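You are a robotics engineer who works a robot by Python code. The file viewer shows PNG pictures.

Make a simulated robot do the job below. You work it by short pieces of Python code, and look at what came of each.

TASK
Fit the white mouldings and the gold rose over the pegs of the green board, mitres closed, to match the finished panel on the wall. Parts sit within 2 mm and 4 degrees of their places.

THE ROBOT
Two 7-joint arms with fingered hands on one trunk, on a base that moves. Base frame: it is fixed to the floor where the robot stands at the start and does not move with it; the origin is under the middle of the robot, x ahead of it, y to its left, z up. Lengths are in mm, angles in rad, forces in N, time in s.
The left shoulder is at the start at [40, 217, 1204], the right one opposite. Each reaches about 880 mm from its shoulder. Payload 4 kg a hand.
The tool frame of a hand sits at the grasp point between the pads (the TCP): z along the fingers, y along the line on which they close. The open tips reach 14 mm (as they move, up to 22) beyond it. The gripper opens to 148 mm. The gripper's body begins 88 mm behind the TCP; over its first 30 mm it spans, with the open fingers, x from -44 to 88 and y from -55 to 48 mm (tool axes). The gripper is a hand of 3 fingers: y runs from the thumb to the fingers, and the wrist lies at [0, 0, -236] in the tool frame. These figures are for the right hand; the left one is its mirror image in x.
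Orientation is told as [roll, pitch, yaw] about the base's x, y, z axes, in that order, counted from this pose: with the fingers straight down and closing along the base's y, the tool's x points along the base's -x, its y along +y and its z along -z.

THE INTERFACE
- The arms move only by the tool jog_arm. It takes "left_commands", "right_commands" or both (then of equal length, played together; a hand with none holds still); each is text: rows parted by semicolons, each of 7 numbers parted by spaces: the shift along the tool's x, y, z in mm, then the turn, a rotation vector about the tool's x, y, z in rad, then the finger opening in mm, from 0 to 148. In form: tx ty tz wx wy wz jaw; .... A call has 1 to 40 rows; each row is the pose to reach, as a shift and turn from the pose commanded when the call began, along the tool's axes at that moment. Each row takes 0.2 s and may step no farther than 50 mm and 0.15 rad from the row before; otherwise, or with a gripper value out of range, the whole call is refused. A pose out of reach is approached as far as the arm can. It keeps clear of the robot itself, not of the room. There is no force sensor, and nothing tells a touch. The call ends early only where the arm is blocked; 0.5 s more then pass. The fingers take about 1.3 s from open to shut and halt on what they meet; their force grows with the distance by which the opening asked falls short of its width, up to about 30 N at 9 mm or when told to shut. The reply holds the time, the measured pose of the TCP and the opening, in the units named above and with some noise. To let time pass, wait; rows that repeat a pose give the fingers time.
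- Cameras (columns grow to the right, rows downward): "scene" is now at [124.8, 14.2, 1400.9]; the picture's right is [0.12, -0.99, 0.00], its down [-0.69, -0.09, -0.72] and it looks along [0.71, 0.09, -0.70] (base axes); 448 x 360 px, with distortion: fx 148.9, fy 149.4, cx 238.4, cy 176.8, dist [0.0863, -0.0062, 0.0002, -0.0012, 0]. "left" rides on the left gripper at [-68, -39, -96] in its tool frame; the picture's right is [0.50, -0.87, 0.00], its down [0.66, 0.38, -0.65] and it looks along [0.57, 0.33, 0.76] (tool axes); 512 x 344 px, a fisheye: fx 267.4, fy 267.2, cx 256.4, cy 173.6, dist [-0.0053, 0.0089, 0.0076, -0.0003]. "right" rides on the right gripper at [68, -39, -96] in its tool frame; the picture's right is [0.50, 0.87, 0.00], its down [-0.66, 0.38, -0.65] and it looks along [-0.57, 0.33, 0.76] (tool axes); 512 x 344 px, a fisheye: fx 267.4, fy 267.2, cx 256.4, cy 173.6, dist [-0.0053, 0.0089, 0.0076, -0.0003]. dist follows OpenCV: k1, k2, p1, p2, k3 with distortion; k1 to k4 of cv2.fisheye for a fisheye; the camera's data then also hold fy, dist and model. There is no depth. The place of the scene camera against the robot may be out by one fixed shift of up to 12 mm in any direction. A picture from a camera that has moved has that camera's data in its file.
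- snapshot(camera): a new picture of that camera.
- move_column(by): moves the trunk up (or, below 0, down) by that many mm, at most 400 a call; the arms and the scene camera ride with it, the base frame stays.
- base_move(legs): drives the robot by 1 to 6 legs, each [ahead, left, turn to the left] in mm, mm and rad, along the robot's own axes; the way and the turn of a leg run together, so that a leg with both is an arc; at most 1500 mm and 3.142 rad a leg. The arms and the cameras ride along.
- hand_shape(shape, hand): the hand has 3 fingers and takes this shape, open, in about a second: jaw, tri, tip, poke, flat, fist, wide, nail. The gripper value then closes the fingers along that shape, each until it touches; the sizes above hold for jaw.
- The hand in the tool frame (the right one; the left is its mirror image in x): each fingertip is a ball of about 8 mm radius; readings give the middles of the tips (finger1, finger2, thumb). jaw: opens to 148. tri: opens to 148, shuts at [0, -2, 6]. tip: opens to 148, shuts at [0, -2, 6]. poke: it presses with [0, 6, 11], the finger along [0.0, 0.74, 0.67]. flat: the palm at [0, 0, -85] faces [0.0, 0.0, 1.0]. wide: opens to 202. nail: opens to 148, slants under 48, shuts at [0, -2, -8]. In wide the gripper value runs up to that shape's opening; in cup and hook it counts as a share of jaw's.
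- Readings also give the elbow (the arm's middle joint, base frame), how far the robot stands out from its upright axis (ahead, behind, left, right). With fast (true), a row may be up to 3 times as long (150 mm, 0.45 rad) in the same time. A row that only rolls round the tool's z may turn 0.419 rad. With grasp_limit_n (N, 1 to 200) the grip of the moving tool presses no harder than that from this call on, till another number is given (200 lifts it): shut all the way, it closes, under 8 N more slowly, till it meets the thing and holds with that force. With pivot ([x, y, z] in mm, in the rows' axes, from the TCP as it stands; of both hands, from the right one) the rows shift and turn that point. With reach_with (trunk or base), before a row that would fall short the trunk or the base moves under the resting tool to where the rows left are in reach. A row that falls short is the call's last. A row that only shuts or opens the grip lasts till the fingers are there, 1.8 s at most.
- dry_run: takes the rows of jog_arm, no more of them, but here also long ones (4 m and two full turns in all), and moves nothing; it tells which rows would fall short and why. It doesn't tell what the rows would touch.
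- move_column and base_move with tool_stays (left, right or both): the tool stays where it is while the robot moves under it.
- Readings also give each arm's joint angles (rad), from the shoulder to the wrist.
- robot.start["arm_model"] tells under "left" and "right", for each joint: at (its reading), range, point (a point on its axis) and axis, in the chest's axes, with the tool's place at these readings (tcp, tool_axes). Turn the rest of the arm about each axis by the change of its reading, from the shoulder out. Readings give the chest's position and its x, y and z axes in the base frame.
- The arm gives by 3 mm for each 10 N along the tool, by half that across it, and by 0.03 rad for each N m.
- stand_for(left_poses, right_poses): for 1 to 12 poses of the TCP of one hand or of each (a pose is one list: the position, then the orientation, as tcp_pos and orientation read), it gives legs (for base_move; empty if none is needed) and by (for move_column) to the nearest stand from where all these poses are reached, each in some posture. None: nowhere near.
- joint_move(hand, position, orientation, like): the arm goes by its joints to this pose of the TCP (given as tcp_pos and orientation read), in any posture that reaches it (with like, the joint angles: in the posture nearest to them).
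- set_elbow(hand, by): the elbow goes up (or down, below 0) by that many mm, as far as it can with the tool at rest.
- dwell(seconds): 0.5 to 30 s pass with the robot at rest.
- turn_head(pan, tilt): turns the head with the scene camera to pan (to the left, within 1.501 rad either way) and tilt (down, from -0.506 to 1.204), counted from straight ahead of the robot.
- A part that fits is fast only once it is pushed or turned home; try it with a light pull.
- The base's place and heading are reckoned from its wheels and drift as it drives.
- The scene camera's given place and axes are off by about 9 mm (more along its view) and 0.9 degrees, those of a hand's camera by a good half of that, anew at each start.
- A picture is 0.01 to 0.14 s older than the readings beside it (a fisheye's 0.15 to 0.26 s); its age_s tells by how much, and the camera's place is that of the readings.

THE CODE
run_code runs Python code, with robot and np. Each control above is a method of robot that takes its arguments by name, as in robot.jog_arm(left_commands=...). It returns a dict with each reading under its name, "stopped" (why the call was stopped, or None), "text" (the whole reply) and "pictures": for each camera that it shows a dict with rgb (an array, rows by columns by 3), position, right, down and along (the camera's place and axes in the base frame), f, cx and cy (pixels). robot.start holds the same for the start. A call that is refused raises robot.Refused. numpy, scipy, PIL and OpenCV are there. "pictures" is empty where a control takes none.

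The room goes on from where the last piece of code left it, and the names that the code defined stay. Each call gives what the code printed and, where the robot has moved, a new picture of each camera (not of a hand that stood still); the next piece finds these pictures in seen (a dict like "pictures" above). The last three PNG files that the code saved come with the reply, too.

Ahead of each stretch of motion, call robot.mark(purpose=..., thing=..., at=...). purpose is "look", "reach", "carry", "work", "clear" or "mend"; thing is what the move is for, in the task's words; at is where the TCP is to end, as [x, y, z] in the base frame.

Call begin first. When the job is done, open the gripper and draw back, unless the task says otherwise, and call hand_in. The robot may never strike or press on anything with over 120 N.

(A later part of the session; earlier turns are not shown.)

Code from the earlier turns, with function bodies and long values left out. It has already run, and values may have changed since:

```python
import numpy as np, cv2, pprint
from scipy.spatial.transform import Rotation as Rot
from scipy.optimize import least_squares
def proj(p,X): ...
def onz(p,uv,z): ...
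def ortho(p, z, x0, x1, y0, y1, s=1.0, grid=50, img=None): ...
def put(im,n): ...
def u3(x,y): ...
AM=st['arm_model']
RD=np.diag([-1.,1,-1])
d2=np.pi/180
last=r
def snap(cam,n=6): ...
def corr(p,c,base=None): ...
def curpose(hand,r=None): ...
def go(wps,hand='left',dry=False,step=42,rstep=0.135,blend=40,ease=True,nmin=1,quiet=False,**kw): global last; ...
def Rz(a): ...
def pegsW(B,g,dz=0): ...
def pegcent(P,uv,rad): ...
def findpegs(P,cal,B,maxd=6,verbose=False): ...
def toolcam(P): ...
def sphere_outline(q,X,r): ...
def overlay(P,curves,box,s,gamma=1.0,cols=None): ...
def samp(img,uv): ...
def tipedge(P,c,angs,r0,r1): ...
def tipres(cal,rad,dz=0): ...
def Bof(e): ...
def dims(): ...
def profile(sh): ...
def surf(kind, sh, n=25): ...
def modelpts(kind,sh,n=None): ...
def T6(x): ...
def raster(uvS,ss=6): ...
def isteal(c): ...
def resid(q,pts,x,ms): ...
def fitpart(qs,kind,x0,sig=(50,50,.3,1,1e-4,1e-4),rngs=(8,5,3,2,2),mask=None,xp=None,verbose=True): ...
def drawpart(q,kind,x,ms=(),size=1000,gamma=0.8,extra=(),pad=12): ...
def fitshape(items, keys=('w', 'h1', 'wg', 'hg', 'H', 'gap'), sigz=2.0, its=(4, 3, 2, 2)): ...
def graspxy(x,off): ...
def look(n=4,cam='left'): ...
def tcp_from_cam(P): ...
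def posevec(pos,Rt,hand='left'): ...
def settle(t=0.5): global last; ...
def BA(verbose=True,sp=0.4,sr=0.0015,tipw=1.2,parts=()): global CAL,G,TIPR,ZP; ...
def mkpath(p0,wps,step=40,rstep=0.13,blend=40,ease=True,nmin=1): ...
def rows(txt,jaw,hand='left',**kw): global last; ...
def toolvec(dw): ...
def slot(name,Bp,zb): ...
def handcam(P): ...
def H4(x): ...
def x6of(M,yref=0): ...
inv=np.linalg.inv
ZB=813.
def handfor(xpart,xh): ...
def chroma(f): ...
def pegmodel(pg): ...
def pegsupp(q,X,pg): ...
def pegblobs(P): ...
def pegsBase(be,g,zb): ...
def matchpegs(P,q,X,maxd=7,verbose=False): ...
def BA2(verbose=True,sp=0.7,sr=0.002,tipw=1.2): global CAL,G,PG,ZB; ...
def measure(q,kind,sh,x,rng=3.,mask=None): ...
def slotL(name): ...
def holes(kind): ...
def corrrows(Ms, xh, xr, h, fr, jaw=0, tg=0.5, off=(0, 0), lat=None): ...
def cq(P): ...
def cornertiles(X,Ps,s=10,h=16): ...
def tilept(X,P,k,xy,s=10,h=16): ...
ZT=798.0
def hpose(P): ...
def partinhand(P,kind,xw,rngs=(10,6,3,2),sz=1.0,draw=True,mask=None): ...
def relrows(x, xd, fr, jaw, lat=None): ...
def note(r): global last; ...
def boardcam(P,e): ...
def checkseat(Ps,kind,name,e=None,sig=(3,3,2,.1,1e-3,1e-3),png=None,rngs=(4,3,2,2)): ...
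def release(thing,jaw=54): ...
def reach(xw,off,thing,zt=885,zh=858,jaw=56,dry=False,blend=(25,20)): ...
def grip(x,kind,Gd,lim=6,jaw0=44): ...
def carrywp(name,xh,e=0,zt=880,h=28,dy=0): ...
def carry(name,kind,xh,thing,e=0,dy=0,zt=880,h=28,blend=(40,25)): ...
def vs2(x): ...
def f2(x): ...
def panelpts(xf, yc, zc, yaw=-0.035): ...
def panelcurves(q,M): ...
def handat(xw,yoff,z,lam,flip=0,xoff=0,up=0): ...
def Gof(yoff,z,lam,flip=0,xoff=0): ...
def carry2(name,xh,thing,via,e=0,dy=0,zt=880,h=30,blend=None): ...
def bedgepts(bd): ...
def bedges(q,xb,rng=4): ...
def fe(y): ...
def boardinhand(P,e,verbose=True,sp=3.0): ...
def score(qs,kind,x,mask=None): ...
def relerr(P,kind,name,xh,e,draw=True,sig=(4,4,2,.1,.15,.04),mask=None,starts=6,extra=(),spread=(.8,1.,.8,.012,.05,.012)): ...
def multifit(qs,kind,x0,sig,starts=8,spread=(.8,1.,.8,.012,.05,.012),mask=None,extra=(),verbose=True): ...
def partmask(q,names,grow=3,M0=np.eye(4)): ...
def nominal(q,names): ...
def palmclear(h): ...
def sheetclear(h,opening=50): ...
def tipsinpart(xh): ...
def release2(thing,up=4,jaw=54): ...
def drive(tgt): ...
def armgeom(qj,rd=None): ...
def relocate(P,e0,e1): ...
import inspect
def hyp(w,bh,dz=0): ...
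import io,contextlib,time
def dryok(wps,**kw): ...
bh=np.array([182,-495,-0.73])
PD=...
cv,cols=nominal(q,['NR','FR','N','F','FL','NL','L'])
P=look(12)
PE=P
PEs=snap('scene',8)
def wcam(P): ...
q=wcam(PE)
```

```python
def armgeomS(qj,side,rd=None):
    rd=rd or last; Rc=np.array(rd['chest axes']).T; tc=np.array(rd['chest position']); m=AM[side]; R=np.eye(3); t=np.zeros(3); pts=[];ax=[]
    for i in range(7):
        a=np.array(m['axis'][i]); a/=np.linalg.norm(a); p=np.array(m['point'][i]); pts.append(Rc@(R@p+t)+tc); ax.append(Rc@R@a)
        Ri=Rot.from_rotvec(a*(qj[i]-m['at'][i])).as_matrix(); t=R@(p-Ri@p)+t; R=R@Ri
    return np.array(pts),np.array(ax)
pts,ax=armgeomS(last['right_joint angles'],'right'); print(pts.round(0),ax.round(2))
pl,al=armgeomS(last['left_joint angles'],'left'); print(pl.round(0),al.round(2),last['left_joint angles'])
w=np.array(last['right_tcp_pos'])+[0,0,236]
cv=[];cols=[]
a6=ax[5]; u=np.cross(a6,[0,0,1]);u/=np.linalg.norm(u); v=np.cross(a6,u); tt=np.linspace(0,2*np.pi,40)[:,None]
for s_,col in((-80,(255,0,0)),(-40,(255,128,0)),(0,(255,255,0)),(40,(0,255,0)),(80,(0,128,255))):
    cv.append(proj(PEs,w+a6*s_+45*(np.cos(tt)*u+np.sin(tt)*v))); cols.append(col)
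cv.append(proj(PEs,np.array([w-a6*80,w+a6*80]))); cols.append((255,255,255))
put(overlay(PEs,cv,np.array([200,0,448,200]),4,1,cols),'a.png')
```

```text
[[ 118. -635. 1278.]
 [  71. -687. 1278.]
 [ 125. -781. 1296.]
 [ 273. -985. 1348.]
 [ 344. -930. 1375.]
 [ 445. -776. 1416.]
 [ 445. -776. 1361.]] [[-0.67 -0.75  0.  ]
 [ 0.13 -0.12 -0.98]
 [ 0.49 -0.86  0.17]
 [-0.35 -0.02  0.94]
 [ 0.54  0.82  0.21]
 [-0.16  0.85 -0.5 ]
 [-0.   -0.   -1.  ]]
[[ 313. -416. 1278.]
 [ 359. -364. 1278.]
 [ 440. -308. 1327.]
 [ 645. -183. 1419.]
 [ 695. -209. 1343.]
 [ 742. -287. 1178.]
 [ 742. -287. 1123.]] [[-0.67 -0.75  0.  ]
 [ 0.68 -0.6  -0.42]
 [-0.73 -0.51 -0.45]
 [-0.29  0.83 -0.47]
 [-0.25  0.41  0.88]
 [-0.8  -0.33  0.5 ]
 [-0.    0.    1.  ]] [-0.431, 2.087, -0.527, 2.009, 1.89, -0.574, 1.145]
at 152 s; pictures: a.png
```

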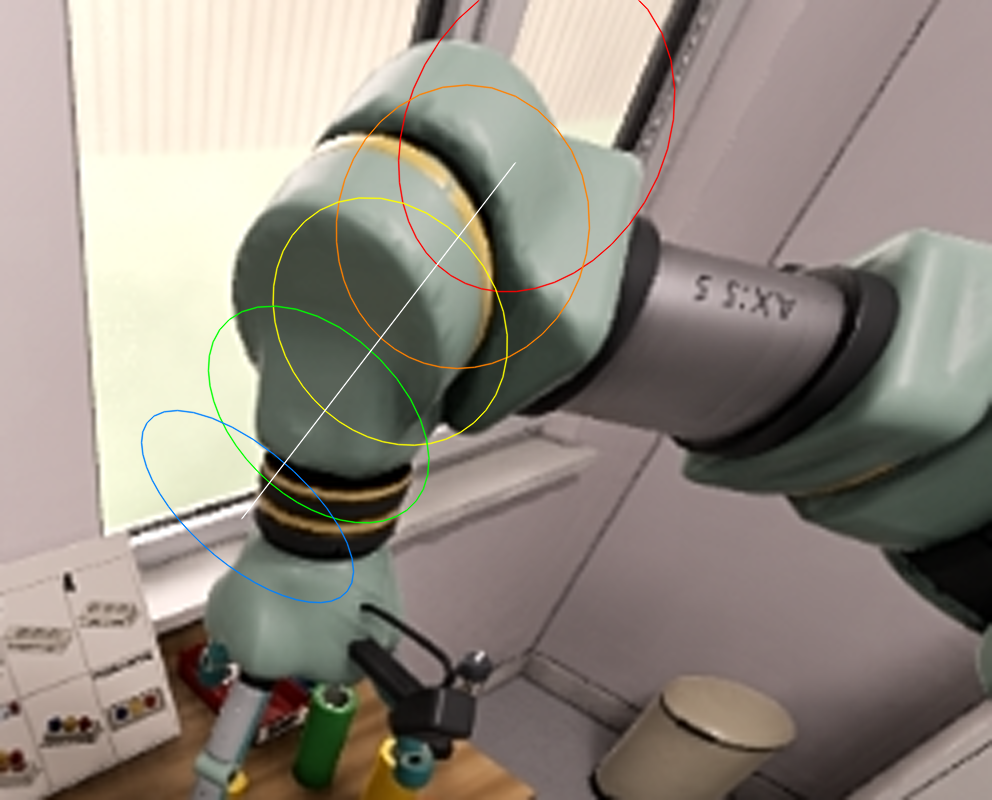

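```python
xS2=np.array([966.,-290.,ZT,1.531,0,0])
hg=handat(xS2,-6,21,5*d2,np.pi); print(hg)
v=hg+[-22,-4,42,0,0,0]
wps=[[850,-304,915,4.672,0,-0.04,95],np.r_[v,100]]
print(dryok(wps+[np.r_[hg+[4,0,0,0,0,0],100]]))
d=go(wps,dry=True,blend=50,ease=([0.3,0.7],[0.65,0.3,0.08,0.02]))
if 'every row' in d['text']:
    robot.mark(purpose='reach',thing='short white moulding',at=[float(hg[0]),float(hg[1]),float(hg[2])])
    go(wps,blend=50,ease=([0.3,0.7],[0.65,0.3,0.08,0.02]))
    P=look(12);P['e']=2; PF=P
    x,w=partinhand(P,'short',xS2)
    put(ortho(wcam(P),ZT,880,1050,-400,-180,4),'b.png')
    print(armgeomS(last['left_joint angles'],'left'))
```

```text
[ 960.005 -289.761  819.       4.673   -0.003   -0.087]
(False, 'left hand would fall short: row 5, 6 (row 5: joint 1 at its end (1 is at the shoulder); short by 42.0 mm and 0.017 rad; another posture of the arm reaches the last pose; with reach_with the robot looks for a place from which the rows are in reach)\nleft fingertips at the last pose, as now bent (base frame): [[985.0, -333.0, 816.0], [989.0, -251.0, 817.0], [917.0, -289.0, 809.0]]')
9 left hand would fall short: row 6, 7, 8, 9 (row 6: joint 1 at its end (1 is at the shoulder); short by 20.0 mm and 0.017 rad; another posture of the arm reaches the last pose; with reach_with the robot looks for a place from which the rows are in reach)
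left fingertips at the last pose, as now bent (base frame): [[959.0, -337.0, 858.0], [963.0, -255.0, 858.0], [891.0, -293.0, 851.0]]
at 152 s; pictures: scene
```

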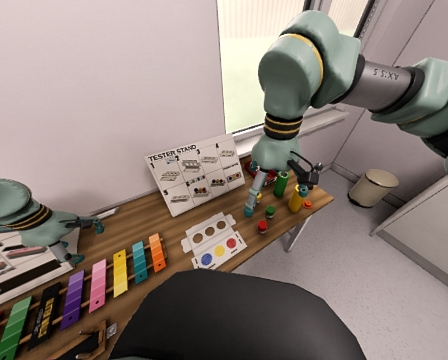

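```python
m=AM['left']; print(np.array(m['range']).round(2), m['at'])
def fkl(qj,rd=None,dz=0):
    rd=rd or last; Rc=np.array(rd['chest axes']).T; tc=np.array(rd['chest position'])+[0,0,dz]; R=np.eye(3); t=np.zeros(3); pts=[]
    for i in range(7):
        a=np.array(m['axis'][i],float); a/=np.linalg.norm(a); p=np.array(m['point'][i]); pts.append(Rc@(R@p+t)+tc)
        Ri=Rot.from_rotvec(a*(qj[i]-m['at'][i])).as_matrix(); t=R@(p-Ri@p)+t; R=R@Ri
    return Rc@(R@np.array(m['tcp'])+t)+tc, Rc@R@np.array(m['tool_axes']).T, np.array(pts)
q0=np.array(last['left_joint angles']); p_,R_,_=fkl(q0); print(p_,last['left_tcp_pos'],(R_@RD).round(2),H4(curpose('left'))[:3,:3].round(2))
def ikfix(x6,q1,qs,dz=0):
    M=H4(x6)
    def f(y):
        p,R,_=fkl(np.r_[q1,y],dz=dz); return np.r_[p-M[:3,3],200*Rot.from_matrix((R@RD).T@M[:3,:3]).as_rotvec()]
    s=least_squares(f,qs[1:]); return np.r_[q1,s.x],np.linalg.norm(s.fun)
for tgt in (np.r_[850,-304,915,4.672,0,-0.04],v,hg):
    qs=q0.copy(); print(tgt.round(2))
    for q1 in (-0.9,-0.7,-0.5,-0.3,0,0.3,0.6):
        qq,e=ikfix(tgt,q1,qs); print('  ',qq.round(2),round(e,1),fkl(qq)[2][3].round(0))
```

```text
[[-1.15  2.97]
 [-0.4   2.57]
 [-2.57  2.57]
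 [ 0.03  2.51]
 [-2.86  2.86]
 [-2.86  2.86]
 [-3.    3.  ]] [1.52297, 1.10654, -1.18368, 2.31989, -2.20522, 2.32111, -1.18752]
[ 742.656 -287.995  942.038] [746.8, -288.9, 940.3] [[-0.04  1.   -0.  ]
 [-1.   -0.04  0.  ]
 [ 0.    0.    1.  ]] [[-0.04  1.    0.  ]
 [-1.   -0.04  0.  ]
 [ 0.   -0.    1.  ]]
[ 850.   -304.    915.      4.67    0.     -0.04]
   [-0.9   2.2  -0.25  1.57  2.56 -0.52  0.54] 0.0 [ 694. -261. 1385.]
   [-0.7   1.84 -0.    1.63  1.98 -0.92  1.04] 13.0 [ 658. -158. 1333.]
   [-0.5   1.66 -0.    1.67  1.86 -1.13  1.14] 22.6 [ 632. -120. 1291.]
   [-0.3   1.48 -0.    1.67  1.8  -1.39  1.2 ] 22.4 [ 615. -105. 1236.]
   [ 0.    1.23 -0.    1.61  1.79 -1.85  1.31] 6.9 [ 611. -127. 1157.]
   [ 0.3   1.4  -0.52  1.57  1.85 -1.59  1.25] 0.0 [ 633. -128. 1213.]
   [ 0.6   1.45 -0.9   1.57  1.87 -1.48  1.22] 0.0 [ 638. -130. 1234.]
[ 938.   -293.76  861.      4.67   -0.     -0.09]
   [-0.9   1.91 -0.    1.45  2.05 -0.56  0.77] 62.2 [ 673. -181. 1329.]
   [-0.7   1.71 -0.    1.52  1.81 -0.69  0.89] 76.4 [ 642. -132. 1298.]
   [-0.5   1.52 -0.    1.53  1.67 -0.88  0.93] 79.2 [ 616. -104. 1248.]
   [-0.3   1.35 -0.    1.5   1.58 -1.1   0.95] 72.0 [ 601. -101. 1193.]
   [ 0.    1.14 -0.    1.39  1.51 -1.47  0.96] 48.6 [ 603. -136. 1126.]
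   [ 0.3   0.98 -0.    1.18  1.45 -1.81  0.93] 17.0 [ 627. -197. 1092.]
   [ 0.6   1.14 -0.64  1.03  1.69 -1.57  0.89] 0.0 [ 661. -198. 1153.]
[ 960.   -289.76  819.      4.67   -0.     -0.09]
   [-0.9   1.83 -0.    1.46  1.91 -0.47  0.79] 100.0 [ 663. -162. 1313.]
   [-0.7   1.63 -0.    1.5   1.69 -0.61  0.87] 109.8 [ 629. -115. 1274.]
   [-0.5   1.43 -0.    1.49  1.55 -0.79  0.88] 107.1 [ 601.  -95. 1218.]
   [-0.3   1.26 -0.    1.44  1.47 -1.    0.87] 94.7 [ 587. -102. 1162.]
   [ 0.    1.07 -0.    1.3   1.39 -1.33  0.84] 65.3 [ 594. -145. 1101.]
   [ 0.3   0.92 -0.    1.07  1.31 -1.61  0.78] 31.2 [ 623. -209. 1077.]
   [ 0.6   0.83 -0.    0.71  1.17 -1.71  0.62] 1.3 [ 661. -271. 1092.]
at 152 s; pictures: none, as the robot has not moved
```

```python
lo,hi=np.array(m['range']).T
def manifold(x6,dz=0,n=60,seed=0):
    M=H4(x6); rs=np.random.RandomState(seed); out=[]
    def f(y):
        p,R,_=fkl(y,dz=dz); return np.r_[p-M[:3,3],200*Rot.from_matrix((R@RD).T@M[:3,:3]).as_rotvec()]
    for k in range(n):
        s0=np.array([rs.uniform(-1.1,2.5),rs.uniform(0.5,2.5),rs.uniform(-2.5,2.5),rs.uniform(0.5,1.5),rs.uniform(0,2.8),rs.uniform(-2,-0.2),rs.uniform(0,2)])
        s=least_squares(f,s0,bounds=(lo,hi),max_nfev=40)
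        if np.linalg.norm(s.fun)<0.5 and s.x[5]<0: out.append(np.r_[s.x,fkl(s.x,dz=dz)[2][3]])
    out=np.array(out); return out[np.argsort(out[:,0])] if len(out) else out
np.set_printoptions(linewidth=200)
for tgt in (v,hg):
    o=manifold(tgt,0,30); print(o.round(2))
```

```text
[[   0.47    1.     -0.19    1.03    1.5    -1.81    0.9   649.56 -214.99 1110.76]
 [   0.48    0.79    0.26    1.03    1.21   -2.07    0.83  641.28 -261.83 1067.11]
 [   0.5     1.05   -0.33    1.03    1.57   -1.73    0.9   653.11 -207.19 1124.66]
 [   0.52    0.7     0.42    1.03    1.06   -2.14    0.76  640.94 -286.82 1056.29]
 [   0.53    0.69    0.44    1.03    1.04   -2.15    0.75  641.08 -289.94 1055.41]
 [   0.53    1.09   -0.46    1.03    1.62   -1.66    0.9   656.45 -202.09 1136.9 ]
 [   0.55    1.11   -0.5     1.03    1.64   -1.64    0.9   657.59 -200.73 1140.94]
 [   0.58    1.13   -0.59    1.03    1.67   -1.59    0.89  659.86 -198.54 1148.74]
 [   0.58    1.13   -0.6     1.03    1.68   -1.59    0.89  660.12 -198.33 1149.63]
 [   0.6     1.14   -0.64    1.03    1.69   -1.57    0.89  660.97 -197.69 1152.45]
 [   0.66    1.17   -0.77    1.03    1.74   -1.51    0.88  664.19 -195.95 1163.03]
 [   0.71    0.49    0.88    1.03    0.49   -2.16    0.43  650.48 -364.58 1055.18]
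 [   0.79    1.21   -1.03    1.03    1.82   -1.41    0.87  670.07 -195.19 1181.34]
 [   0.86    0.41    1.15    1.03    0.09   -2.03    0.17  662.22 -404.77 1075.49]
 [   0.92    1.23   -1.25    1.03    1.88   -1.33    0.85  674.62 -196.47 1194.79]
 [   1.08    1.24   -1.51    1.03    1.95   -1.25    0.82  679.89 -199.79 1209.64]]
[[   0.62    0.79    0.14    0.69    1.05   -1.75    0.57  662.17 -283.49 1087.68]
 [   0.63    0.75    0.25    0.69    0.95   -1.78    0.54  661.65 -292.13 1083.44]
 [   0.64    0.92   -0.33    0.69    1.4    -1.6     0.64  668.   -256.88 1111.68]
 [   0.64    0.93   -0.35    0.69    1.41   -1.59    0.65  668.47 -255.81 1113.26]
 [   0.65    0.94   -0.38    0.69    1.43   -1.58    0.65  668.93 -254.82 1114.79]
 [   0.66    0.95   -0.42    0.69    1.46   -1.56    0.65  669.63 -253.44 1117.06]
 [   0.66    0.95   -0.43    0.69    1.46   -1.56    0.65  669.88 -252.97 1117.88]
 [   0.67    0.96   -0.5     0.69    1.51   -1.53    0.65  671.14 -250.88 1121.84]
 [   0.68    0.98   -0.55    0.69    1.54   -1.51    0.65  672.14 -249.47 1124.89]
 [   0.69    0.98   -0.58    0.69    1.55   -1.51    0.65  672.64 -248.84 1126.39]
 [   0.7     0.99   -0.62    0.69    1.57   -1.49    0.65  673.31 -248.06 1128.39]
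 [   0.74    0.6     0.76    0.69    0.42   -1.82    0.33  665.55 -338.49 1078.02]
 [   0.77    0.57    0.86    0.69    0.31   -1.81    0.28  667.57 -347.64 1080.17]
 [   0.78    1.04   -0.9     0.69    1.73   -1.39    0.65  678.88 -244.1  1144.12]
 [   0.81    0.55    0.97    0.69    0.18   -1.78    0.22  670.21 -357.3  1083.77]
 [   0.87    1.06   -1.14    0.69    1.86   -1.31    0.63  683.69 -243.6  1156.77]
 [   0.93    1.07   -1.29    0.69    1.94   -1.26    0.61  686.68 -244.4  1164.22]]
at 152 s; pictures: none, as the robot has not moved
```

```python
c=curpose('left'); print(c)
def dry2(wps,**kw):
    with contextlib.redirect_stdout(io.StringIO()):
        r=go(wps,dry=True,**kw)
    tx=r['text']; return 'OK' if 'every row' in tx else tx[tx.find('(row'):][:80]
V=np.r_[v,100]; Hg=np.r_[hg+[4,0,0,0,0,0],100]
for nm,wps in dict(straight=[V,Hg],low=[[790,-300,880,4.672,0,0,90],V,Hg],low2=[[770,-300,865,4.672,0,0,90],V,Hg],right=[[800,-350,880,4.672,0,0,90],V,Hg],high=[[900,-300,930,4.672,0,0,90],V,Hg]).items():
    for st in (42,20):
        print(nm,st,dry2(wps,step=st,blend=40))
for tgt in (c,):
    qs=q0.copy()
    for q1 in (-0.5,-0.3,-0.1,0.1,0.3,0.6,0.9):
        qs,e=ikfix(tgt,q1,qs); print('  ',qs.round(2),round(e,1),fkl(qs)[2][3].round(0))
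```

```text
[ 746.8   -288.9    940.3      4.675   -0.002    0.001]
straight 42 (row 5: joint 1 at its end (1 is at the shoulder); short by 4.0 mm and 0.0 rad; 
straight 20 (row 10: joint 1 at its end (1 is at the shoulder); short by 8.0 mm and 0.0 rad;
low 42 (row 5: joint 1 at its end (1 is at the shoulder); short by 9.0 mm and 0.0 rad; 
low 20 (row 10: joint 1 at its end (1 is at the shoulder); short by 14.0 mm and 0.0 rad
low2 42 (row 6: joint 1 at its end (1 is at the shoulder); short by 20.0 mm and 0.0 rad;
low2 20 (row 11: joint 1 at its end (1 is at the shoulder); short by 19.0 mm and 0.0 rad
right 42 (row 6: joint 1 at its end (1 is at the shoulder); short by 23.0 mm and 0.017 ra
right 20 (row 11: joint 1 at its end (1 is at the shoulder); short by 8.0 mm and 0.0 rad;
high 42 (row 6: joint 1, 5 at its end (1 is at the shoulder); short by 12.0 mm and 0.017
high 20 (row 11: joint 1, 5 at its end (1 is at the shoulder); short by 11.0 mm and 0.0 
   [-0.5   2.13 -0.51  1.99  1.96 -0.52  1.07] 0.0 [ 653. -199. 1423.]
   [-0.3   1.96 -0.51  1.99  1.87 -0.79  1.22] 0.0 [ 634. -149. 1390.]
   [-0.1   1.85 -0.58  1.99  1.84 -0.98  1.29] 0.0 [ 621. -121. 1361.]
   [ 0.1   1.79 -0.69  1.99  1.84 -1.11  1.33] 0.0 [ 612. -106. 1339.]
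   [ 0.3   1.75 -0.84  1.99  1.84 -1.19  1.35] 0.0 [ 606.  -97. 1323.]
   [ 0.6   1.71 -1.08  1.99  1.84 -1.28  1.38] 0.0 [ 601.  -89. 1306.]
   [ 0.9   1.7  -1.34  1.99  1.85 -1.35  1.39] 0.0 [ 596.  -85. 1294.]
at 152 s; pictures: scene
```

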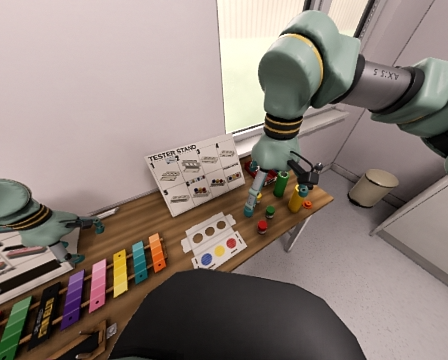

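```python
robot.mark(purpose='reach',thing='short white moulding',at=[float(hg[0]),float(hg[1]),float(hg[2])])
r=robot.set_elbow(hand='left',by=-115); note(r); print(r['left_joint angles'],r['left_elbow'])
wps=[[850,-304,915,4.672,0,-0.04,95],np.r_[v,100]]
print(dry2(wps+[Hg],blend=50))
ok=dry2(wps,blend=50,ease=([0.3,0.7],[0.65,0.3,0.08,0.02])); print(ok)
if ok=='OK' and dry2(wps+[Hg],blend=50)=='OK':
    go(wps,blend=50,ease=([0.3,0.7],[0.65,0.3,0.08,0.02]))
    P=look(12);P['e']=2; PF=P
    x,w=partinhand(P,'short',xS2)
    put(ortho(wcam(P),ZT,880,1050,-400,-180,4),'b.png')
    print(armgeomS(last['left_joint angles'],'left'))
```

```text
stopped None pose [ 746.7   -289.3    940.5      4.675   -0.002    0.001] w 79.1 base [185.6, -500.8, -0.727] chest [190.4, -501.1, 1275.1]
[0.593, 1.73, -1.075, 2.012, 1.834, -1.271, 1.386] [595.3, -90.7, 1311.4]
OK
OK
rows 9 stopped None pose [ 938.2   -294.7    861.       4.674   -0.003   -0.087] err [ 0.195 -0.939  0.     0.002  0.     0.   ] w 97.7 
 tips [[-48.8, 29.0, 5.4], [50.2, 29.5, 5.9], [-0.3, -58.2, 5.8]] q [0.763, 1.227, -0.998, 1.063, 1.808, -1.41, 0.883] elbow [667.6, -188.7, 1185.8] chest [190.5, -502.7, 1278.2]
short fit [ -5.82  26.67 -66.2 ] [-176.69   -4.95   -0.  ] n [162] med 0.09 p90 0.29
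 world [ 970.1 -290.3  797.4] 91.1
(array([[ 313.076, -417.832, 1278.955],
       [ 359.646, -365.439, 1278.833],
       [ 447.311, -305.375, 1252.085],
       [ 667.25 , -190.435, 1183.631],
       [ 755.119, -205.048, 1154.321],
       [ 913.247, -292.65 , 1099.359],
       [ 918.312, -293.03 , 1044.592]]), array([[-0.665, -0.747,  0.001],
       [ 0.54 , -0.48 ,  0.691],
       [-0.8  , -0.548,  0.244],
       [-0.312,  0.032, -0.949],
       [-0.837,  0.464,  0.291],
       [-0.734, -0.52 ,  0.438],
       [-0.092,  0.007,  0.996]]))
at 156 s; pictures: scene, left, a.png, b.png
```

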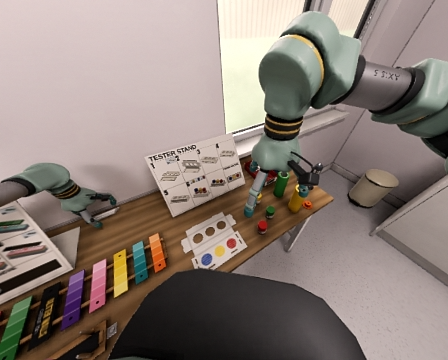

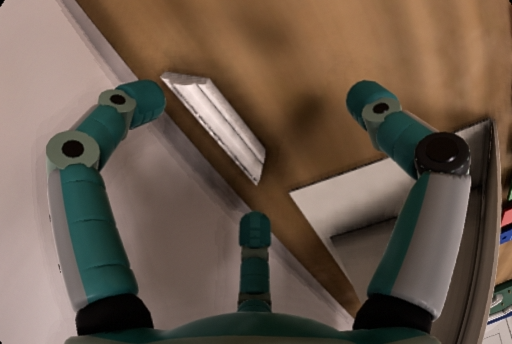

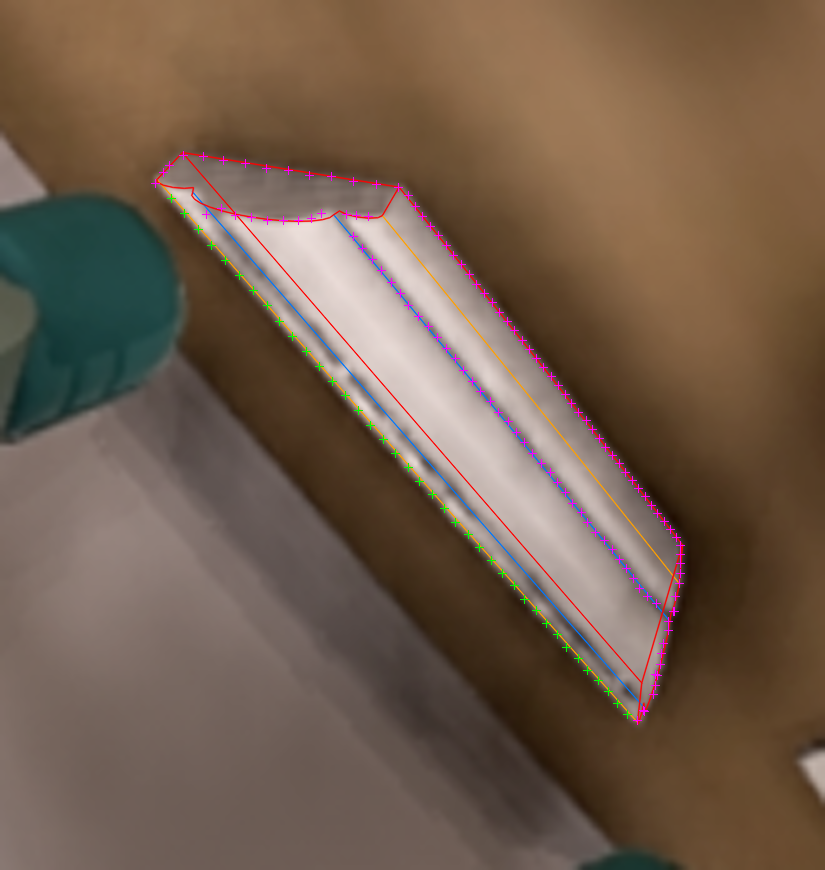

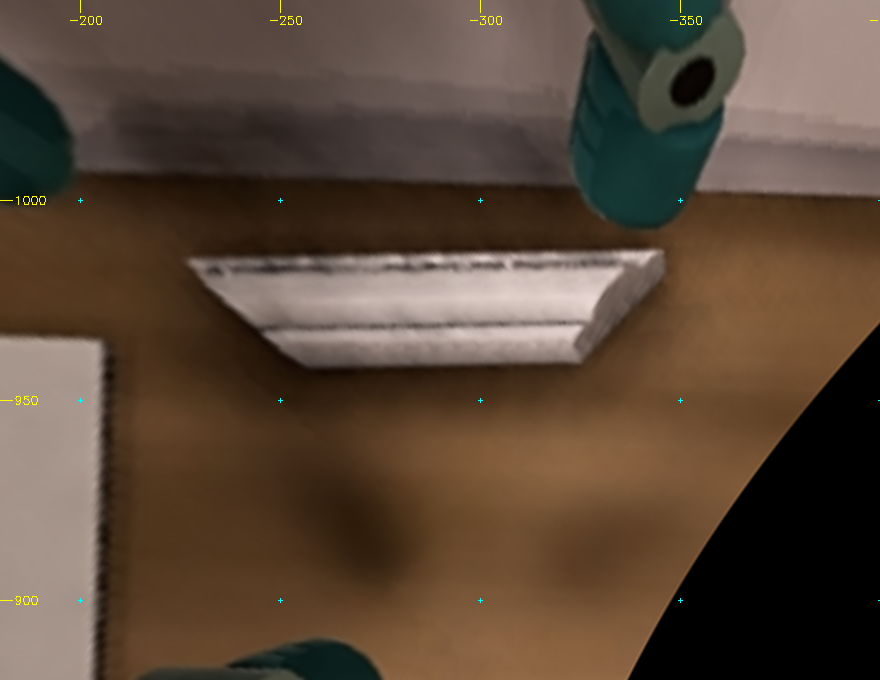

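```python
xS2=w.copy()
def rakeG(yf,lam,jaw,zt=11,dyaw=0):
    fy=0.3*jaw-0.3; ty=-0.575*jaw-1.5
    yoff=yf-(fy*np.cos(lam)+5.3*np.sin(lam)); z=zt+5.7-min(ty*np.sin(lam),fy*np.sin(lam))
    return Gof(yoff,z,lam,np.pi+dyaw)
Gd=rakeG(21.5,5*d2,98,13,-1.0*d2); print(Gd,x)
Gd[3]=Gd[3]+2*np.pi*np.round((x[3]-Gd[3])/2/np.pi)
txt=relrows(x,Gd,[.12,.4,.72,.92,.99,1],100,lat=[.25,.7,.97,1,1,1]); print(txt)
d=robot.dry_run(left_commands=txt); print(d['text'])
if 'every row' in d['text']:
    rows(txt,100)
    P=look(8);P['e']=2; PG_=P
    x,w=partinhand(P,'short',xS2); print(tipsinpart(x), last['left_joint angles'])
```

```text
[  0.      5.852 -24.345  -3.124  -0.087  -0.   ] [ -5.818  26.668 -66.2    -3.084  -0.086  -0.   ]
1.37 5.20 5.02 -0.0002 0.0009 -0.0101 100.0; 3.85 14.56 16.74 -0.0006 0.0024 -0.0282 100.0; 5.33 20.18 30.14 -0.0008 0.0033 -0.0390 100.0; 5.50 20.80 38.51 -0.0008 0.0034 -0.0403 100.0; 5.50 20.80 41.44 -0.0008 0.0034 -0.0403 100.0; 5.50 20.80 41.86 -0.0008 0.0034 -0.0403 100.0
every row is in reach
left fingertips at the last pose, as now bent (base frame): [[991.0, -339.0, 818.0], [991.0, -240.0, 818.0], [905.0, -290.0, 810.0]]
stopped None pose [ 961.2   -289.2    821.       4.71    -0.001   -0.089] w 97.7 tips [[-48.8, 29.0, 5.4], [50.2, 29.5, 5.9], [-0.3, -58.2, 5.8]] t 158.0
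short fit [ -0.35   4.01 -23.16] [-178.72   -5.13   -0.02] n [159] med 0.11 p90 0.33
 world [ 967.4 -289.5  798. ] 91.1
[[-49.7, -22.2, 19.9], [49.3, -25.0, 19.5], [0.8, 63.5, 11.7]] [0.791, 1.073, -0.972, 0.744, 1.772, -1.361, 0.709]
at 158 s; pictures: scene, left, a.png
```

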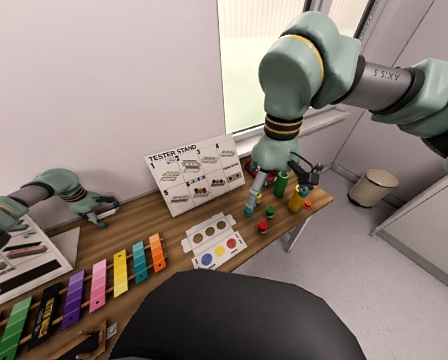

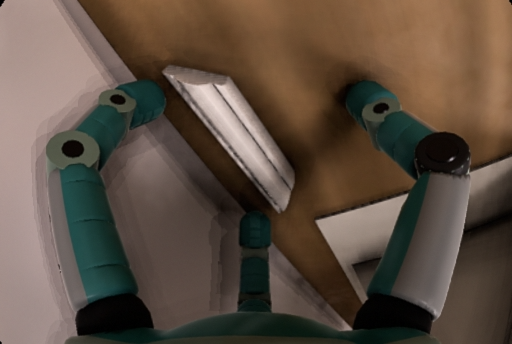

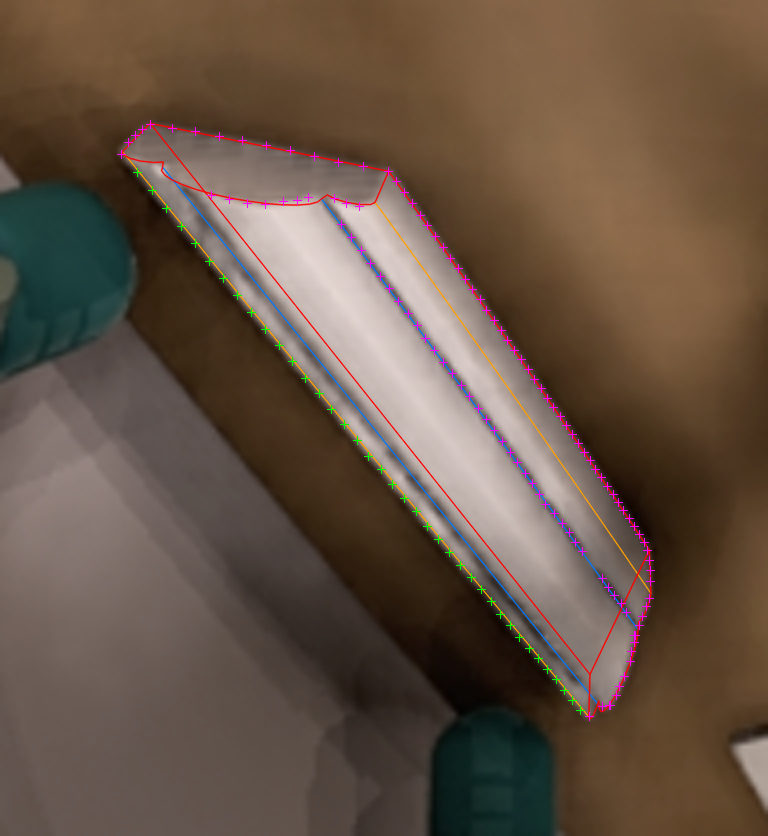

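```python
def absrows(x,Gs,jaws):
    out=[]
    for Gd,j in zip(Gs,jaws):
        D=H4(x)@inv(H4(Gd)); out.append('%.2f %.2f %.2f %.4f %.4f %.4f %.1f'%(*(RD@D[:3,3]),*(RD@Rot.from_matrix(D[:3,:3]).as_rotvec()),j))
    return '; '.join(out)
seq=[(22.5,4,96,-1),(19.5,2,89,-.5),(14.5,.3,80,0),(8.5,-.3,70,0),(2.5,-.8,60,0),(-2.5,-1,52,0),(-4,-1,49,0),(-4.2,-1,49,0)]
Gs=[rakeG(a,l*d2,j,11.5,dy*d2) for a,l,j,dy in seq]
txt=absrows(x,Gs,[s[2] for s in seq]); print(txt)
d=robot.dry_run(left_commands=txt); print(d['text'])
if 'every row' in d['text']:
    robot.mark(purpose='reach',thing='short white moulding',at=[949,-289,815])
    rows(txt,49,grasp_limit_n=8)
    P=look(8);P['e']=2; PH=P
    x,w=partinhand(P,'short',xS2+[-22,0,0,0,0,0]); print(tipsinpart(x), last['left_joint angles'])
```

```text
0.33 -0.37 1.53 0.0196 -0.0000 -0.0050 96.0; 0.26 -1.33 3.56 0.0546 0.0004 -0.0137 89.0; 0.15 -3.62 4.96 0.0842 0.0006 -0.0224 80.0; 0.09 -6.56 4.83 0.0947 0.0005 -0.0224 70.0; 0.02 -9.49 4.43 0.1034 0.0004 -0.0224 60.0; -0.04 -12.06 4.18 0.1069 0.0004 -0.0224 52.0; -0.05 -12.66 4.14 0.1069 0.0004 -0.0224 49.0; -0.05 -12.86 4.12 0.1069 0.0004 -0.0224 49.0
every row is in reach
left fingertips at the last pose, as now bent (base frame): [[979.0, -339.0, 810.0], [977.0, -240.0, 809.0], [891.0, -292.0, 811.0]]
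stopped None pose [ 950.9   -289.6    815.       4.735   -0.001    0.019] w 48.6 tips [[-28.3, 16.2, 6.6], [28.1, 16.3, 6.4], [-0.4, -32.2, 5.5]] t 160.4
short fit [ -0.57  -5.71 -17.55] [-179.81    1.07   -0.06] n [157] med 0.14 p90 0.44
 world [ 944.3 -290.   797.6] 91.5
[[-29.0, -22.0, 10.5], [27.4, -22.3, 10.8], [-0.9, 26.3, 12.5]] [0.86, 0.986, -0.956, 0.541, 1.824, -1.506, 0.656]
at 160 s; pictures: scene, left, a.png
```

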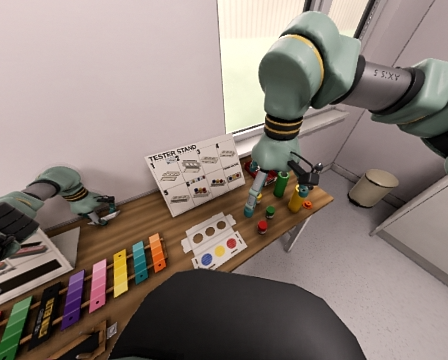

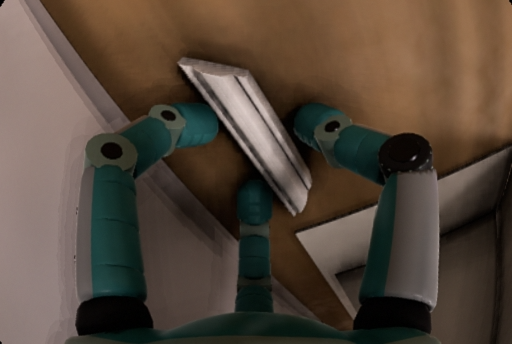

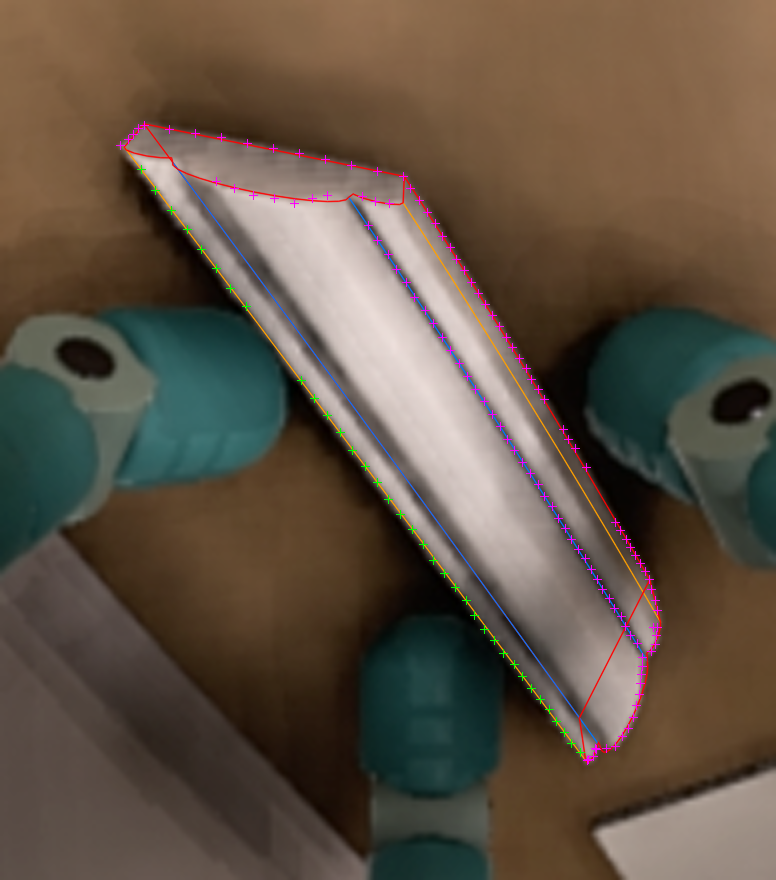

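```python
rows('0 0 0.6 0 0 0 0; 0 0 1.4 0 0 0 0; 0 0 1.5 0 0 0 0',0,grasp_limit_n=4)
P=look(8);P['e']=2; PI=P
xh,MS=multifit([handcam(P)],'short',x+[0,0,1.5,0,0,0],(3,3,1.5,.1,.08,.02),starts=4)
put(drawpart(handcam(P),'short',xh,MS[0],pad=30),'a.png'); print(tipsinpart(xh), x6of(H4(hpose(P))@H4(xh),1.5).round(3))
```

```text
stopped None pose [ 949.2   -291.3    815.5      4.735   -0.001    0.019] w 30.0 tips [[-18.0, 12.3, 4.5], [15.3, 11.7, 4.9], [0.3, -22.9, 6.3]] t 162.2
  score 91.0 [ -0.47  -5.43 -16.27] [-179.61    1.14   -0.35]
  score 90.4 [ -0.43  -5.43 -16.23] [-179.61    1.17   -0.39]
  score 89.6 [ -0.44  -5.42 -16.31] [-179.61    1.1    -0.4 ]
[[-18.7, -17.8, 11.3], [14.6, -17.5, 11.1], [-0.1, 17.3, 10.3]] [ 943.243 -291.248  798.673    1.601   -0.007   -0.001]
at 162 s; pictures: scene, left, a.png
```

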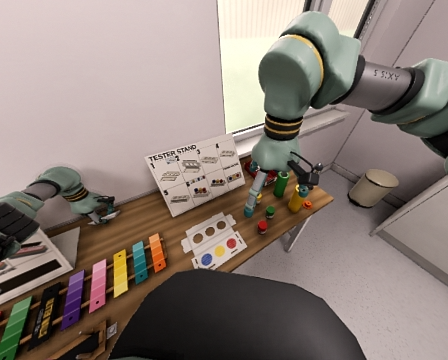

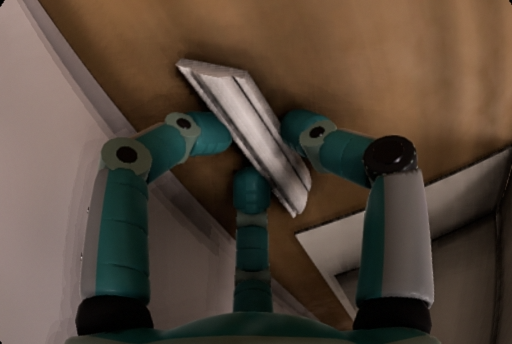

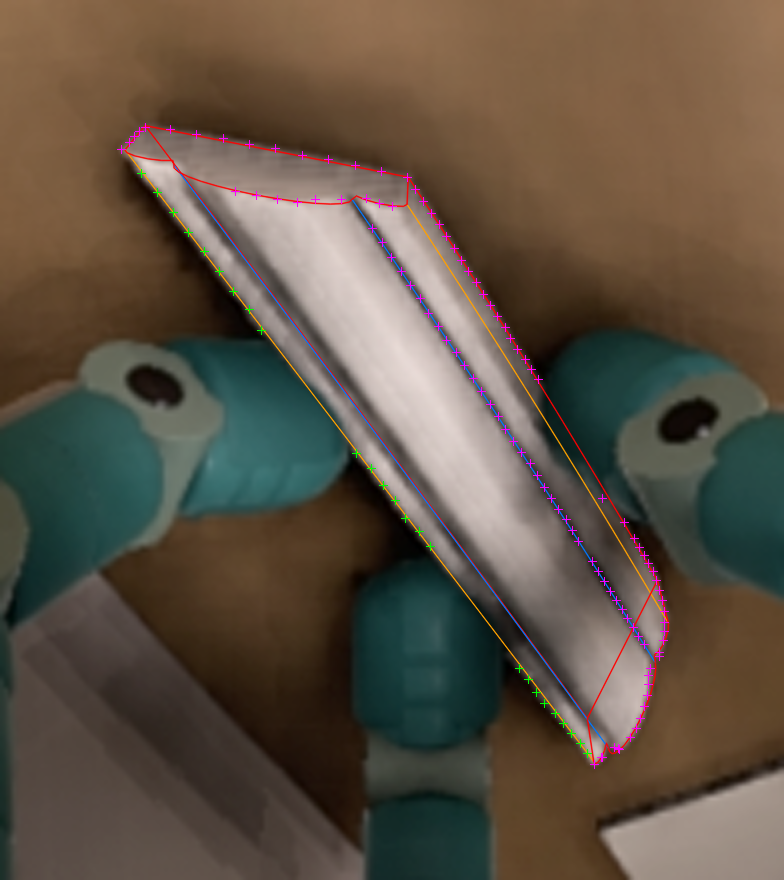

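```python
rows('0 0 0.8 0.012 0 0 0; 0 0 1.4 0.02 0 0 0',0)
P=look(6);P['e']=2
xh,MS=multifit([handcam(P)],'short',xh,(1,2,1.5,.05,.08,.02),starts=3); print(tipsinpart(xh))
c=curpose('left')
wps=[[c[0]-3,c[1]-1,c[2]+22,c[3],c[4],c[5]-0.01,0],[860,-306,905,4.70,0,0,0],[745,-300,935,4.67,0,0,0]]
print(dry2(wps,blend=[18,50],ease=([0.1,0.3,0.6],[0.65,0.3,0.08,0.02])))
```

```text
stopped None pose [ 951.2   -289.9    813.7      4.736   -0.004    0.032] w 30.8 tips [[-18.4, 10.8, 5.1], [15.3, 11.7, 4.9], [0.3, -22.9, 6.3]] t 162.9
  score 95.1 [ -0.43  -5.71 -16.64] [-179.32    1.77   -0.01]
  score 94.6 [ -0.45  -5.74 -16.57] [-179.33    1.71    0.03]
  score 91.4 [ -0.45  -5.71 -16.65] [-179.34    1.73   -0.01]
[[-19.0, -16.6, 11.0], [14.7, -17.9, 11.2], [0.1, 16.9, 10.9]]
OK
at 163 s; pictures: scene
```

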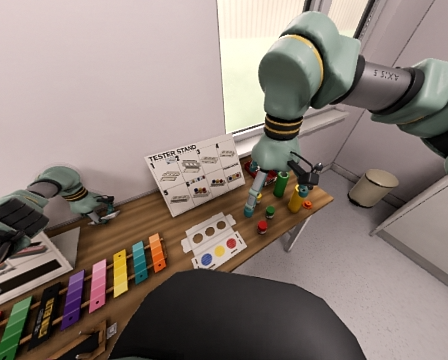

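```python
b=np.array(last['robot x, y, heading']); print(b)
hR=handfor('R',xh,1) if False else None
sR=slot('R',Bof(1),ZB); print(sR)
hR=x6of(H4(sR)@inv(H4(xh)),3.1); print(hR)
for bh in ([180,190,-0.70],[190,200,-0.55],[200,200,-0.4]):
    bh=np.array(bh); print(bh)
    for nm,t in dict(trav=np.r_[670,339,915,3.11,0,0],R=hR,rose=np.r_[853,581,815,2.5,0,0],C=np.r_[627,473,832,2.5,0,0]).items():
        o=manifold(hyp(t,bh),0,8)
        print('  ',nm,len(o), o[[0,-1]].round(2).tolist() if len(o) else '')
```

```text
[ 185.6   -500.8     -0.727]
[623.154 338.812 815.25   -0.03    0.      0.   ]
[622.462 332.612 831.709   3.099   0.031  -0.001]
[180.  190.   -0.7]
   trav 4 [[-0.67, 1.81, -0.01, 2.23, 1.55, -1.07, 0.24, 652.85, -150.83, 1328.09], [2.05, 0.35, 2.57, 2.23, -1.0, -0.46, 2.87, 685.51, -464.54, 1411.73]]
   R 3 [[-0.29, 1.08, -0.17, 2.23, 1.49, -1.87, 0.34, 555.31, -110.72, 1101.57], [0.56, 1.4, -1.31, 2.23, 1.32, -1.35, 0.43, 635.54, -135.06, 1206.25]]
   rose 3 [[0.14, 1.33, -0.58, 0.9, 2.01, -1.27, -1.77, 621.21, -128.16, 1179.98], [1.14, 1.38, -2.09, 0.9, 2.48, -0.96, -1.98, 652.99, -151.87, 1226.44]]
   C 6 [[-1.15, 2.19, -0.55, 2.11, -0.49, -0.41, 1.25, 706.63, -263.84, 1336.94], [1.06, 0.14, 2.03, 2.11, -0.35, -1.88, 2.99, 639.34, -508.28, 1092.16]]
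[190.   200.    -0.55]
   trav 4 [[0.47, 1.21, -0.72, 2.18, 1.81, -1.92, 0.39, 646.68, -171.51, 1159.12], [1.13, 1.31, -1.53, 2.18, 1.72, -1.58, 0.32, 671.62, -180.08, 1227.62]]
   R 4 [[-0.05, 0.56, -0.03, 2.19, 1.84, -2.8, 0.54, 498.93, -229.2, 968.43], [0.7, 1.19, -1.33, 2.19, 1.44, -1.57, 0.44, 659.64, -191.45, 1160.55]]
   rose 4 [[0.41, 0.74, 0.46, 0.92, 1.08, -2.05, -1.72, 626.35, -257.78, 1052.18], [0.85, 1.24, -1.38, 0.92, 2.04, -1.23, -1.71, 667.22, -188.85, 1186.72]]
   C 3 [[-0.33, 0.56, 0.49, 2.12, 1.73, -2.56, -0.7, 441.15, -162.18, 984.53], [0.54, 1.56, -1.38, 2.12, 1.32, -1.04, -0.64, 617.86, -106.02, 1254.13]]
[200.  200.   -0.4]
   trav 3 [[-1.06, 2.56, 0.17, 2.12, 1.53, -0.5, 0.25, 700.46, -406.93, 1404.93], [0.91, 1.08, -1.18, 2.12, 1.81, -1.88, 0.38, 685.48, -241.36, 1166.85]]
   R 4 [[0.29, -0.38, 0.63, 2.12, 0.72, -2.86, -0.78, 370.09, -534.54, 954.75], [0.88, 1.02, -1.47, 2.12, 1.5, -1.65, 0.43, 681.91, -255.11, 1144.51]]
   rose 2 [[0.59, 0.77, -0.07, 0.85, 1.28, -1.9, -1.64, 655.08, -288.29, 1076.95], [0.92, 1.04, -1.24, 0.85, 1.89, -1.39, -1.65, 687.41, -254.14, 1159.46]]
   C 3 [[-0.13, 0.53, 0.3, 2.09, 1.8, -2.75, -0.59, 477.12, -213.1, 966.78], [1.54, -0.0, 2.36, 2.09, -0.79, -1.08, 2.49, 645.09, -590.97, 1247.27]]
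at 163 s; pictures: none, as the robot has not moved
```

```python
bh=np.array([200,198,-0.70]); xg=xh.copy()
trav=hyp([668,334,912,hR[3],hR[4],hR[5]],bh); print(trav)
c=curpose('left')
wps=[[c[0]-4,c[1]-1,c[2]+24,c[3],c[4],c[5],0],[865,-312,895,4.35,0.01,0.025,0],np.r_[trav,0]]
kw=dict(blend=[20,50],ease=([0.08,0.25,0.6],[0.65,0.3,0.08,0.02]),rstep=0.14)
ok=dry2(wps,**kw); print(ok, dry2(wps+[np.r_[hyp(hR,bh),0]],**kw))
if ok=='OK':
    robot.mark(purpose='carry',thing='short white moulding',at=[622,333,831])
    go(wps,**kw)
    P=look(8);P['e']=2; PJ=P
    xh,MS=multifit([handcam(P)],'short',xg,(1,2,1.5,.05,.12,.02),starts=4); print(tipsinpart(xh))
    put(drawpart(handcam(P),'short',xh,MS[0],pad=30),'a.png')
```

```text
[ 657.101 -377.484  912.       3.072    0.031   -0.002]
Traceback (most recent call last):
  File "code134", line 6, in <module>
    ok=dry2(wps,**kw); print(ok, dry2(wps+[np.r_[hyp(hR,bh),0]],**kw))
                                 ~~~~^^^^^^^^^^^^^^^^^^^^^^^^^^^^^^^^
  File "code127", line 4, in dry2
    r=go(wps,dry=True,**kw)
  File "code12", line 51, in go
    path=mkpath(p0,wps,step,rstep,blend,ease,nmin); rows=rowsof(p0,path)
  File "code25", line 9, in mkpath
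    bl=blend[i-1] if hasattr(blend,'__len__') else blend
       ~~~~~^^^^^
IndexError: list index out of range
at 163 s; pictures: scene
```

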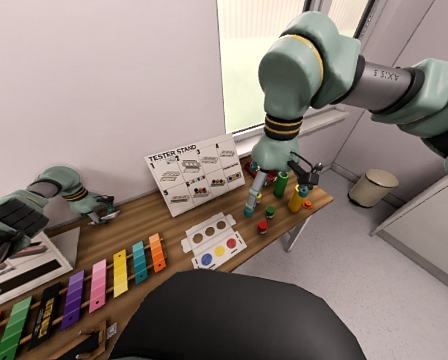

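```python
print(ok, dry2(wps+[np.r_[hyp(hR,bh),0]],blend=30))
if ok=='OK':
    robot.mark(purpose='carry',thing='short white moulding',at=[622,333,831])
    go(wps,**kw)
    P=look(8);P['e']=2; PJ=P
    xh,MS=multifit([handcam(P)],'short',xg,(1,2,1.5,.05,.12,.02),starts=4); print(tipsinpart(xh))
    put(drawpart(handcam(P),'short',xh,MS[0],pad=30),'a.png')
```

```text
OK OK
rows 18 stopped None pose [ 655.    -378.4    912.9      3.072    0.031    0.005] err [-2.101 -0.916  0.9   -0.     0.001  0.007] w 31.1 
 tips [[-18.4, 10.8, 5.1], [17.5, 10.0, 4.8], [0.3, -22.9, 6.3]] q [0.532, 1.497, -1.012, 2.327, 1.644, -1.557, 0.412] elbow [627.1, -123.8, 1241.7] chest [188.9, -501.5, 1278.8]
  score 57.6 [ -0.08  -6.04 -15.99] [-179.75    1.26   -0.04]
  score 55.5 [ -0.07  -6.05 -15.95] [-179.76    1.29   -0.04]
  score 55.1 [ -0.1   -6.02 -16.07] [-179.7     1.26    0.02]
[[-18.6, -17.0, 10.5], [17.3, -16.4, 10.9], [0.3, 16.6, 10.1]]
at 168 s; pictures: scene, left, a.png
```

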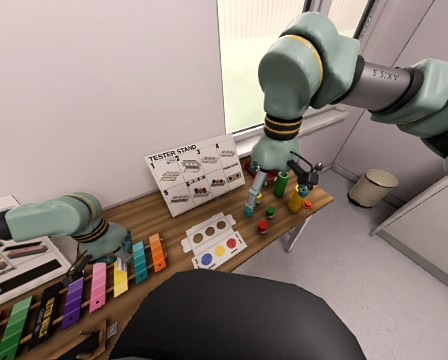

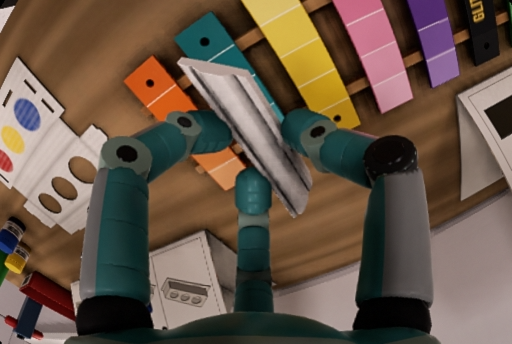

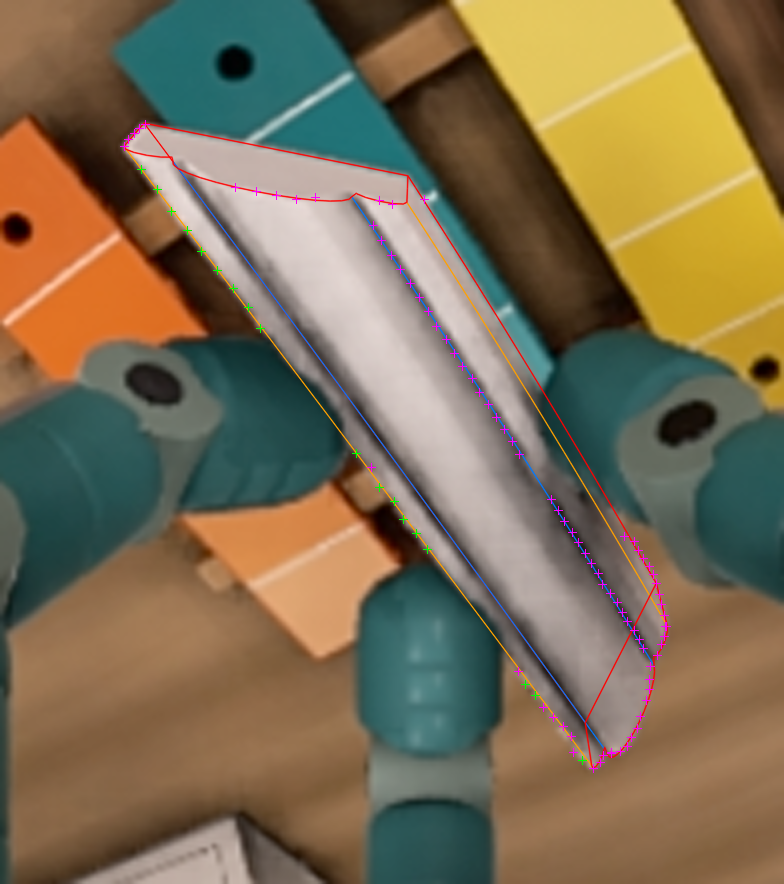

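```python
xg=xh.copy()
robot.mark(purpose='carry',thing='short white moulding',at=[622,333,831])
r=drive(bh)
P=look(10);P['e']=3; PK=P
q=wcam(P); put(ortho(q,ZB,480,900,250,680,2),'a.png')
```

```text
stopped None pose [659.2   327.8   912.6     3.112   0.032   0.003] w 31.1 base [193.5, 187.8, -0.689] chest [198.4, 185.1, 1278.1]
at 172 s; pictures: scene, right, left, a.png
```

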